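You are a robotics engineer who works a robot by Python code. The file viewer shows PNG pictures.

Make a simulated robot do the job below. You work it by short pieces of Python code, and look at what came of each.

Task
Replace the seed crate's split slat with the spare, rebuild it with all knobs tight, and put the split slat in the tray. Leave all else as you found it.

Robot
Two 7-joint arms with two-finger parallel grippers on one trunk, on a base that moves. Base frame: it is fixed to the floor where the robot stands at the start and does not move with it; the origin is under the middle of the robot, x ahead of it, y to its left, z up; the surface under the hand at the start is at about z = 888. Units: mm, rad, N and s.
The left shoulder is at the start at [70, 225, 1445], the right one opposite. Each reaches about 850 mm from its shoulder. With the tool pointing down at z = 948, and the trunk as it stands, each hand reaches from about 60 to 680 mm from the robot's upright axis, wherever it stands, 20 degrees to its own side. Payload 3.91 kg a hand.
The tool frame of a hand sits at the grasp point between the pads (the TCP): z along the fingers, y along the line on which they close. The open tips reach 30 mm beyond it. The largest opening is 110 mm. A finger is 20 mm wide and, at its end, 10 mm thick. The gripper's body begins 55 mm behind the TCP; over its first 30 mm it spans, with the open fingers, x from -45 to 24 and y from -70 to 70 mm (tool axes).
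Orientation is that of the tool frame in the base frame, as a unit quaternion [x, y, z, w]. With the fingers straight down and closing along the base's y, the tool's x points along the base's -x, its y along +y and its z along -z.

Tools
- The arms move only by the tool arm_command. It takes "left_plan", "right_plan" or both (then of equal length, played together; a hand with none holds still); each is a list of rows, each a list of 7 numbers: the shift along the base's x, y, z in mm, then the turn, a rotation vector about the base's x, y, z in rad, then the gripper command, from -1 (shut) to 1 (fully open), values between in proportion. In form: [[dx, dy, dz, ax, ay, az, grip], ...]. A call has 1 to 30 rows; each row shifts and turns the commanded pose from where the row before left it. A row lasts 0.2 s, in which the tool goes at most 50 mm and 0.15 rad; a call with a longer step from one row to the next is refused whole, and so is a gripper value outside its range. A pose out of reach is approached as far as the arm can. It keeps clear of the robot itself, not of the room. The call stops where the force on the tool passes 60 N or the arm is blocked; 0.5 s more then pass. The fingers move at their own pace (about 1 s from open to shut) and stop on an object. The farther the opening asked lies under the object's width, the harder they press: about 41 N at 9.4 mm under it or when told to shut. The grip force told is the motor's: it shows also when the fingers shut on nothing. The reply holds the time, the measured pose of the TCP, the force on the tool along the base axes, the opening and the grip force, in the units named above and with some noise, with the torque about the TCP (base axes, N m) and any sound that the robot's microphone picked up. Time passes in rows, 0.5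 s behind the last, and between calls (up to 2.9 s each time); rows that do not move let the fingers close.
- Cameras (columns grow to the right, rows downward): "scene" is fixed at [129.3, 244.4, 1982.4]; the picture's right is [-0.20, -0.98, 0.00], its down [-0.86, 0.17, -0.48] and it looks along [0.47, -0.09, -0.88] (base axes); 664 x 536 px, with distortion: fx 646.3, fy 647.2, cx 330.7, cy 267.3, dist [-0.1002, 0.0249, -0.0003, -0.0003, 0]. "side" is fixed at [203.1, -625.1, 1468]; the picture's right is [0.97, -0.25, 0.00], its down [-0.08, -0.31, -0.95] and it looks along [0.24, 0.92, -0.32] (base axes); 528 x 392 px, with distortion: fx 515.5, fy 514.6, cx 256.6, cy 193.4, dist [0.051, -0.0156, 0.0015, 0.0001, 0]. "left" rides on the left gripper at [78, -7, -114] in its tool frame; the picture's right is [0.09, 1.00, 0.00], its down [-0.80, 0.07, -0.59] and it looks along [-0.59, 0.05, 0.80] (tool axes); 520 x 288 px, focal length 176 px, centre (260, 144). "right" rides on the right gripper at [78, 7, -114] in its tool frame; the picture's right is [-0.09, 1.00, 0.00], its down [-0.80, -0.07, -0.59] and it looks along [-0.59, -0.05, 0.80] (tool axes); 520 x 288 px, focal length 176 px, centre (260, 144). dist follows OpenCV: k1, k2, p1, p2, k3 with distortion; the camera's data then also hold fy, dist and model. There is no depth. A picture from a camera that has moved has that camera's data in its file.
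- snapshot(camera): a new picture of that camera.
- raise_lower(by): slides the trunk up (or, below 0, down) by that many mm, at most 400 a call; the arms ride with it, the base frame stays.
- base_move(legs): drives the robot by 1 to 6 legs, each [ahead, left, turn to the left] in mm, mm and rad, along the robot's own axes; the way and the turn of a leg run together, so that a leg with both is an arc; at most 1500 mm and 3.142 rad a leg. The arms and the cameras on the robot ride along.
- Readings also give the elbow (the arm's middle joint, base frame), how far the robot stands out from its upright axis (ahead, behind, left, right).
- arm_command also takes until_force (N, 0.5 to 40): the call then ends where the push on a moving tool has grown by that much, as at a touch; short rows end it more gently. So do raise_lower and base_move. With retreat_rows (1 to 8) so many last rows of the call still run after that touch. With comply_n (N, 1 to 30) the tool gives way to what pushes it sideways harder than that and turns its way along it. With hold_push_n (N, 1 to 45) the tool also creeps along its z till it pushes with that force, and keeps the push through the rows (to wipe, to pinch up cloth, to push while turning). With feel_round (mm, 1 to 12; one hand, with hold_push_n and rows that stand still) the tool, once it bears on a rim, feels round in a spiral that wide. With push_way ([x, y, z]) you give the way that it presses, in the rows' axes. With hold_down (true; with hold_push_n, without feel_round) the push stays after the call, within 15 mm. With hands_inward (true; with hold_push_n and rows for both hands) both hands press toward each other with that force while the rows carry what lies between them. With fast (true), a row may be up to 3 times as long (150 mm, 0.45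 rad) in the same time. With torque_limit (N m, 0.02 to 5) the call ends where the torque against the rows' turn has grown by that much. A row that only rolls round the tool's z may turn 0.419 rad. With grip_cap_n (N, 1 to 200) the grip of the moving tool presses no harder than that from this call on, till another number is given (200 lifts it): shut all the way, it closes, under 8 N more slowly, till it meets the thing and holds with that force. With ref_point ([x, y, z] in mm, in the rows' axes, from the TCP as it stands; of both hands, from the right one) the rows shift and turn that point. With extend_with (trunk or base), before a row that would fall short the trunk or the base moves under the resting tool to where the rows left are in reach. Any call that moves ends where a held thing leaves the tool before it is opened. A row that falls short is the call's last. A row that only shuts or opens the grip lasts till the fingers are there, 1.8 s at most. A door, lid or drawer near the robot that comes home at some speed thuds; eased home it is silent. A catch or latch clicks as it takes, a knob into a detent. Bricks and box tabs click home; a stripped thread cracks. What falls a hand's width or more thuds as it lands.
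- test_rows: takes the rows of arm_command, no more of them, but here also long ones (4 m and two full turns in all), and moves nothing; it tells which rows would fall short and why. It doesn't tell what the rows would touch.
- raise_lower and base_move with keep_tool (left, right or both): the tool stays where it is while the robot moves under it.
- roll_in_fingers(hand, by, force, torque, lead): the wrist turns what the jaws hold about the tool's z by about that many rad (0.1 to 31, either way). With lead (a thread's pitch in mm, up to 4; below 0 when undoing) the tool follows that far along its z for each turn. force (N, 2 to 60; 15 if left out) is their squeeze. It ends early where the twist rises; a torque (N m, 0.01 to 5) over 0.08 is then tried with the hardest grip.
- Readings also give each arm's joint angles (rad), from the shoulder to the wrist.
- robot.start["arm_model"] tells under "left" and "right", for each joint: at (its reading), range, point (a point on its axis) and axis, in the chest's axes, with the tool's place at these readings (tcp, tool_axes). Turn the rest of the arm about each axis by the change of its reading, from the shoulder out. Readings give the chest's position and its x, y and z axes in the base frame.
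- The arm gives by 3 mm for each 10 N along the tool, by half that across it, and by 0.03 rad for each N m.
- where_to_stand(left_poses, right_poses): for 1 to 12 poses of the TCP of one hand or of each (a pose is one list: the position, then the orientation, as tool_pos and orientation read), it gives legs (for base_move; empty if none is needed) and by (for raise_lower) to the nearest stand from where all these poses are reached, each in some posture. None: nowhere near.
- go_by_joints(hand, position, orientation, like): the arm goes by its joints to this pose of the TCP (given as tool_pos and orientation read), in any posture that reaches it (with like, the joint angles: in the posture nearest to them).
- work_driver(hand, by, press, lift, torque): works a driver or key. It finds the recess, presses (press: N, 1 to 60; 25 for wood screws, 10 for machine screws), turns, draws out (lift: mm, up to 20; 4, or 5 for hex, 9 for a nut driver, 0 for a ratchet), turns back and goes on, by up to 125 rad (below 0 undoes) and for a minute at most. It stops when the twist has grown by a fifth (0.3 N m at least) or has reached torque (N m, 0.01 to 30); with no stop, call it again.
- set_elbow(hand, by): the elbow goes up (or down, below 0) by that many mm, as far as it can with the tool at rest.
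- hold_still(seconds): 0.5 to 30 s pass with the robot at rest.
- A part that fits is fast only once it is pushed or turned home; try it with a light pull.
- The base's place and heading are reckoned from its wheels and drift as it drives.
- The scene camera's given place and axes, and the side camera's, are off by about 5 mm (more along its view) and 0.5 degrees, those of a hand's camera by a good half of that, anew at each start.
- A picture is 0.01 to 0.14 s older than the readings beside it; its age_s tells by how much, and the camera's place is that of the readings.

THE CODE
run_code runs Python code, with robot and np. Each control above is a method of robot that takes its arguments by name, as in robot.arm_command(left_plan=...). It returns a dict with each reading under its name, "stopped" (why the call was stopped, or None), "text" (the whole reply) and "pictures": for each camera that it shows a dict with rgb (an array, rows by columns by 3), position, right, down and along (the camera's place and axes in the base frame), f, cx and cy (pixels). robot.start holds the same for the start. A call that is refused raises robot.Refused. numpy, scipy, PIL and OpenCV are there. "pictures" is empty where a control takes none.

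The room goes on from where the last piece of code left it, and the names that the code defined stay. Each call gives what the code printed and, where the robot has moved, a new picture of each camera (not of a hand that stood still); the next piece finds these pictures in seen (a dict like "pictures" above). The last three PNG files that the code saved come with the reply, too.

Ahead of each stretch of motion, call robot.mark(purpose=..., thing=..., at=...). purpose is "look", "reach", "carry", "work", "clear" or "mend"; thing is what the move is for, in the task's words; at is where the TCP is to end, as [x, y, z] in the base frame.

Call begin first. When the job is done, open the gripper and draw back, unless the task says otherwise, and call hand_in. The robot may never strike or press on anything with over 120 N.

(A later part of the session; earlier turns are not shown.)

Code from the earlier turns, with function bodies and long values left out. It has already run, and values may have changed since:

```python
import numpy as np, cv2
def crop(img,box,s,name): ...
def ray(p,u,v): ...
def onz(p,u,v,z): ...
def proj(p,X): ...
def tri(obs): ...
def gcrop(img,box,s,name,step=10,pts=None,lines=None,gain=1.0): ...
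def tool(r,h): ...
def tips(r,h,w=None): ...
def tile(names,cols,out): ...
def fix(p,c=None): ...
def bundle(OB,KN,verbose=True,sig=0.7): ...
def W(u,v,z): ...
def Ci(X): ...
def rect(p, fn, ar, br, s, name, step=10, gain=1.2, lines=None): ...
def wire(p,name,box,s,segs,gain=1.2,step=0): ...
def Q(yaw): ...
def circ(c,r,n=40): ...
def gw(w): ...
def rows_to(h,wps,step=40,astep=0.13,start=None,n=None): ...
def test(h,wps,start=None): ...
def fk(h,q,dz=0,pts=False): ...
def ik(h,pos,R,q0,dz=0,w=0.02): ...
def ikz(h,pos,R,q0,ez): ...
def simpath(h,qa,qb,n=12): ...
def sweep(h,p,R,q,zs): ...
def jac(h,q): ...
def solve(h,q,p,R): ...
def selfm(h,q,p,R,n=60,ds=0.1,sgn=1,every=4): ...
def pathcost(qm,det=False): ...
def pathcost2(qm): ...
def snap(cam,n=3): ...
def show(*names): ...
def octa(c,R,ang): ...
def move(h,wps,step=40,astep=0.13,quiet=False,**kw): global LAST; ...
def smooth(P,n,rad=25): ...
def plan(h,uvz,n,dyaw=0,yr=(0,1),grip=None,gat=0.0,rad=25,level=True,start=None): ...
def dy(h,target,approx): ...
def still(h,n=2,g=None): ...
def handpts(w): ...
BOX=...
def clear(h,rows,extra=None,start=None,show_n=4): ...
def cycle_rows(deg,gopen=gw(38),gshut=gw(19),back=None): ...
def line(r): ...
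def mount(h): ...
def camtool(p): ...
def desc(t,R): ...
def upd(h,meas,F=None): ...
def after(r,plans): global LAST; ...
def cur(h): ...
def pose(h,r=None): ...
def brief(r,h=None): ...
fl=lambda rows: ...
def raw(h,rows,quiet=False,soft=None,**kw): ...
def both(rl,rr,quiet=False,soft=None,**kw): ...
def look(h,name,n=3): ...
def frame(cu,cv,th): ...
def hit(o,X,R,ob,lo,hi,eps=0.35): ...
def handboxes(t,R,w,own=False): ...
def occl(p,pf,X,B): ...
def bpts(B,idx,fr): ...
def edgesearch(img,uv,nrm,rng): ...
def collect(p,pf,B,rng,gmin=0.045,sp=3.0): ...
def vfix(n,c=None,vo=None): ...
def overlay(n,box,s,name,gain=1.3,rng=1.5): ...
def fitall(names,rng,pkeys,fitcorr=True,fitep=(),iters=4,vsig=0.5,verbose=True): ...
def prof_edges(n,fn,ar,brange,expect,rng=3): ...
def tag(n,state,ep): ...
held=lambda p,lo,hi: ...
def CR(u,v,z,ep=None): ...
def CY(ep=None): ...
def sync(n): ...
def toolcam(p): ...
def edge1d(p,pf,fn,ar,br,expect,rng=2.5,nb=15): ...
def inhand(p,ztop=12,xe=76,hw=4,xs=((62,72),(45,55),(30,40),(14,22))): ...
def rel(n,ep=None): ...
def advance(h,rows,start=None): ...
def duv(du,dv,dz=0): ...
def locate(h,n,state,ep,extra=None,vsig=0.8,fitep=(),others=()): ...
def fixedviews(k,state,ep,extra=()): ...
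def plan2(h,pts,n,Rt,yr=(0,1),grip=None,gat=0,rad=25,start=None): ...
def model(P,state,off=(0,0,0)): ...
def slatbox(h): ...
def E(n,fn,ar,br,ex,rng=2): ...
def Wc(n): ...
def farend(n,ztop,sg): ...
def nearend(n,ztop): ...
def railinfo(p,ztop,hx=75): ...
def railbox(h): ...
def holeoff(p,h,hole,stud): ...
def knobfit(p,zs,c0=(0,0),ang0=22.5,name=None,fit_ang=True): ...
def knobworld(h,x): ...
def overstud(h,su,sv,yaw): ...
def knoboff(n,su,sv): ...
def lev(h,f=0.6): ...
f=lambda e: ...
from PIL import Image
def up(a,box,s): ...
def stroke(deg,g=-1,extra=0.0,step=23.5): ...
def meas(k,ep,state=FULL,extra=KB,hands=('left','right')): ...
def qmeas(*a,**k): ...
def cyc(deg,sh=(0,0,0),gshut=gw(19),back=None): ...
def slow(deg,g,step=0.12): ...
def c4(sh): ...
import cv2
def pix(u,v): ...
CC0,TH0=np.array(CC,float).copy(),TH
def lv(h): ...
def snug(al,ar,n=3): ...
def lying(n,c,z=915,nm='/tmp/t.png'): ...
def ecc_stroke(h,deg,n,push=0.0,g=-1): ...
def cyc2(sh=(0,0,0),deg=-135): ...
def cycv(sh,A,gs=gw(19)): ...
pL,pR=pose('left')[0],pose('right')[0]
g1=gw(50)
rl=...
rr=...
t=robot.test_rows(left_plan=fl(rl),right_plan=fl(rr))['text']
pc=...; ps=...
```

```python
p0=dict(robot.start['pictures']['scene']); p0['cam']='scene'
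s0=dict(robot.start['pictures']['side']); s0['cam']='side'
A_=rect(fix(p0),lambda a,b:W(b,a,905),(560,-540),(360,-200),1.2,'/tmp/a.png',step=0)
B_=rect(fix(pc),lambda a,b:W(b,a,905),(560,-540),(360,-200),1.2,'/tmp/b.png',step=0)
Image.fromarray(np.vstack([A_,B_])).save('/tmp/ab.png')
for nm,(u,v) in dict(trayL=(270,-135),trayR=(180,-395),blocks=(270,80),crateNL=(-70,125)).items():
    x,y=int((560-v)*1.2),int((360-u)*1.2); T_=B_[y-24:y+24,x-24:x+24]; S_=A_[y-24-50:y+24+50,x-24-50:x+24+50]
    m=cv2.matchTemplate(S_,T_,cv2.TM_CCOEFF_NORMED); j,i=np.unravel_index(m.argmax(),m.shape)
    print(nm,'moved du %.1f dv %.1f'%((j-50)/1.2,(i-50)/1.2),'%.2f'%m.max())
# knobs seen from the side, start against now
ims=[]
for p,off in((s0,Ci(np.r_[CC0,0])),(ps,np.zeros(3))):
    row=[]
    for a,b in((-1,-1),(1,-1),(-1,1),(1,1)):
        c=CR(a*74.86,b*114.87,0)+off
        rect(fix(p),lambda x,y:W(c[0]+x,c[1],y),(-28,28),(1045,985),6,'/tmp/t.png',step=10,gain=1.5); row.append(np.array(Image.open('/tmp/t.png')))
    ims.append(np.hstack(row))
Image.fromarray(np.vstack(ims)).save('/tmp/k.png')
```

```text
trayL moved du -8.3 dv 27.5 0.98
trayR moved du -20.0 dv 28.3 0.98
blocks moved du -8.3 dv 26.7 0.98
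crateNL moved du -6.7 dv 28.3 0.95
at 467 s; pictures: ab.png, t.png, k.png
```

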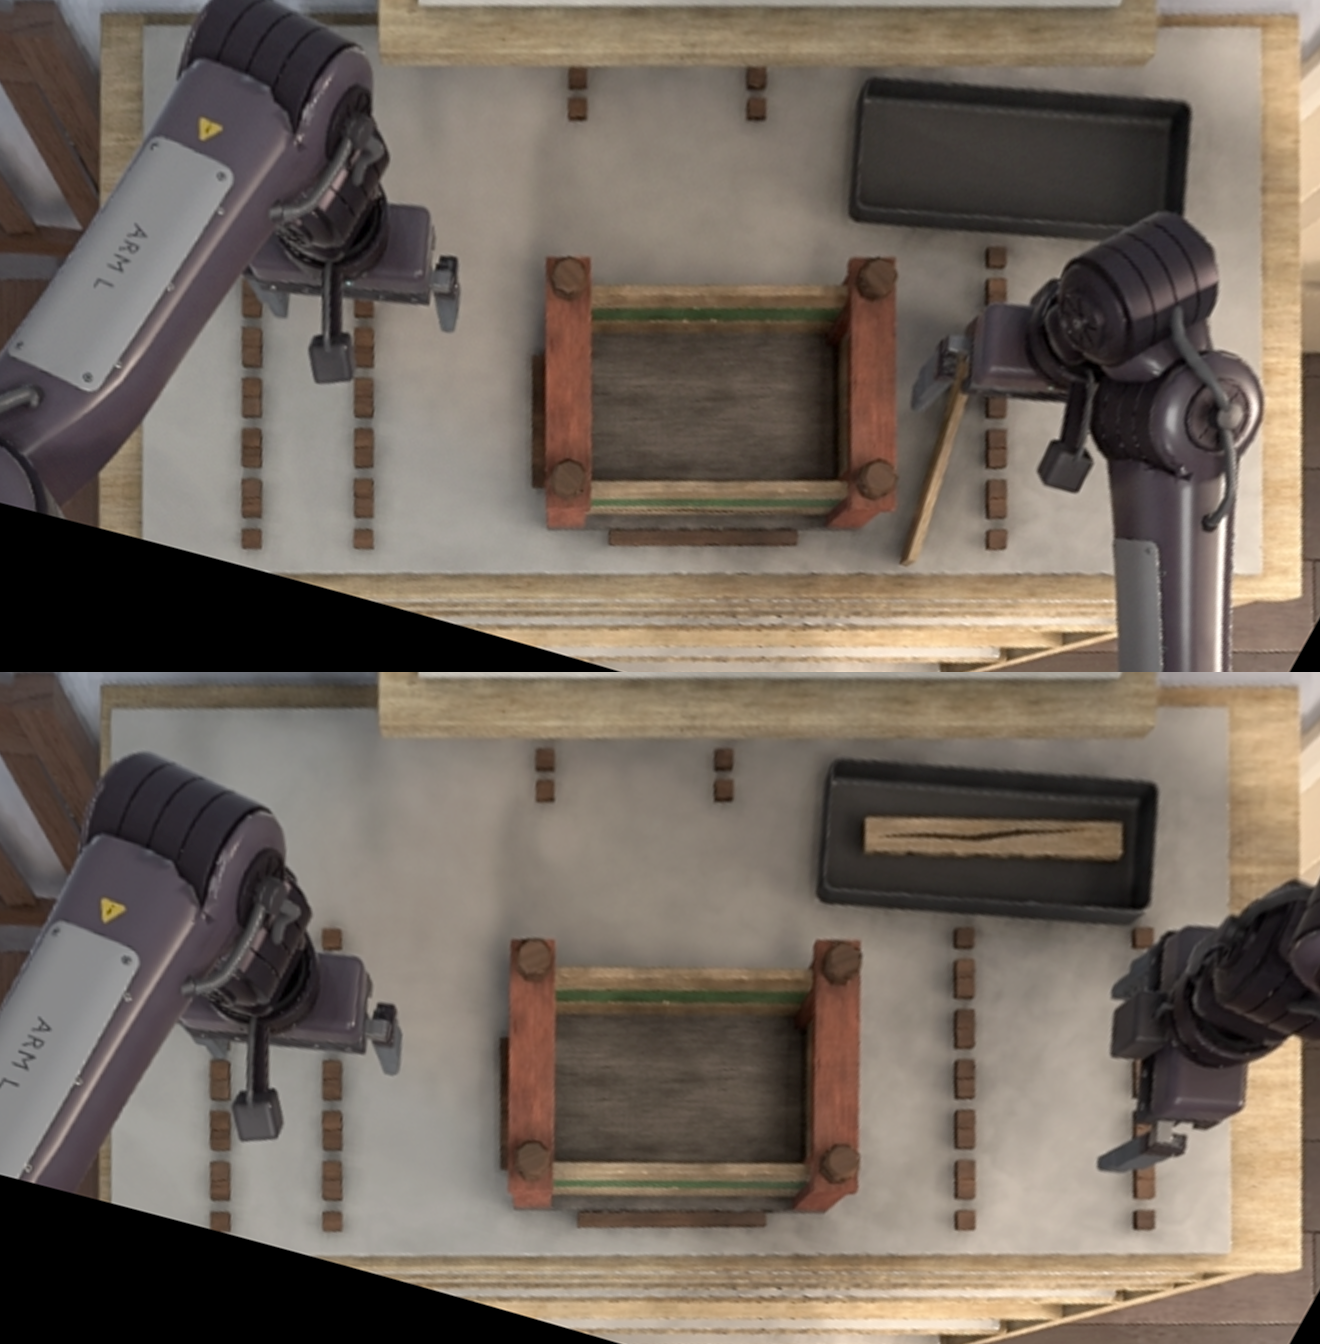

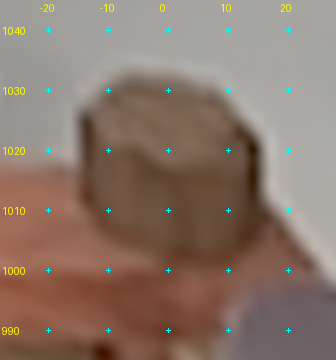

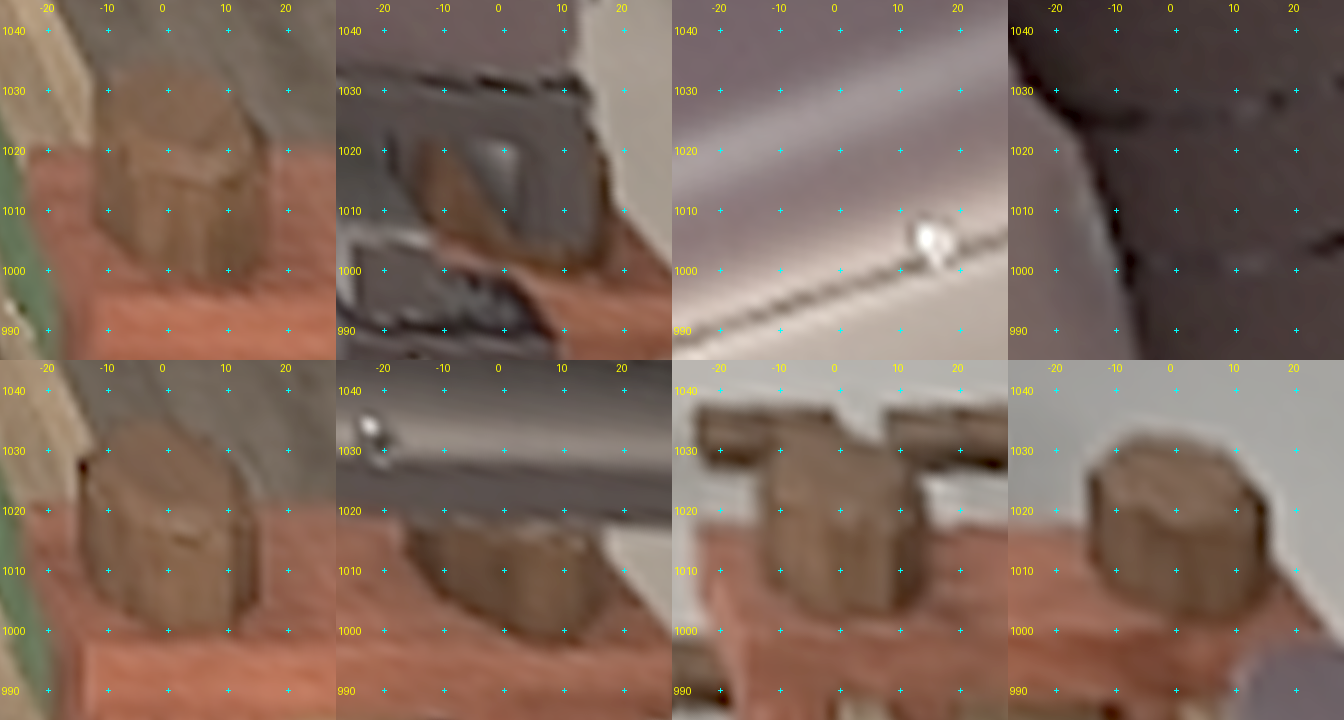

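Request:
hand_in()

```text
Handed in.
```

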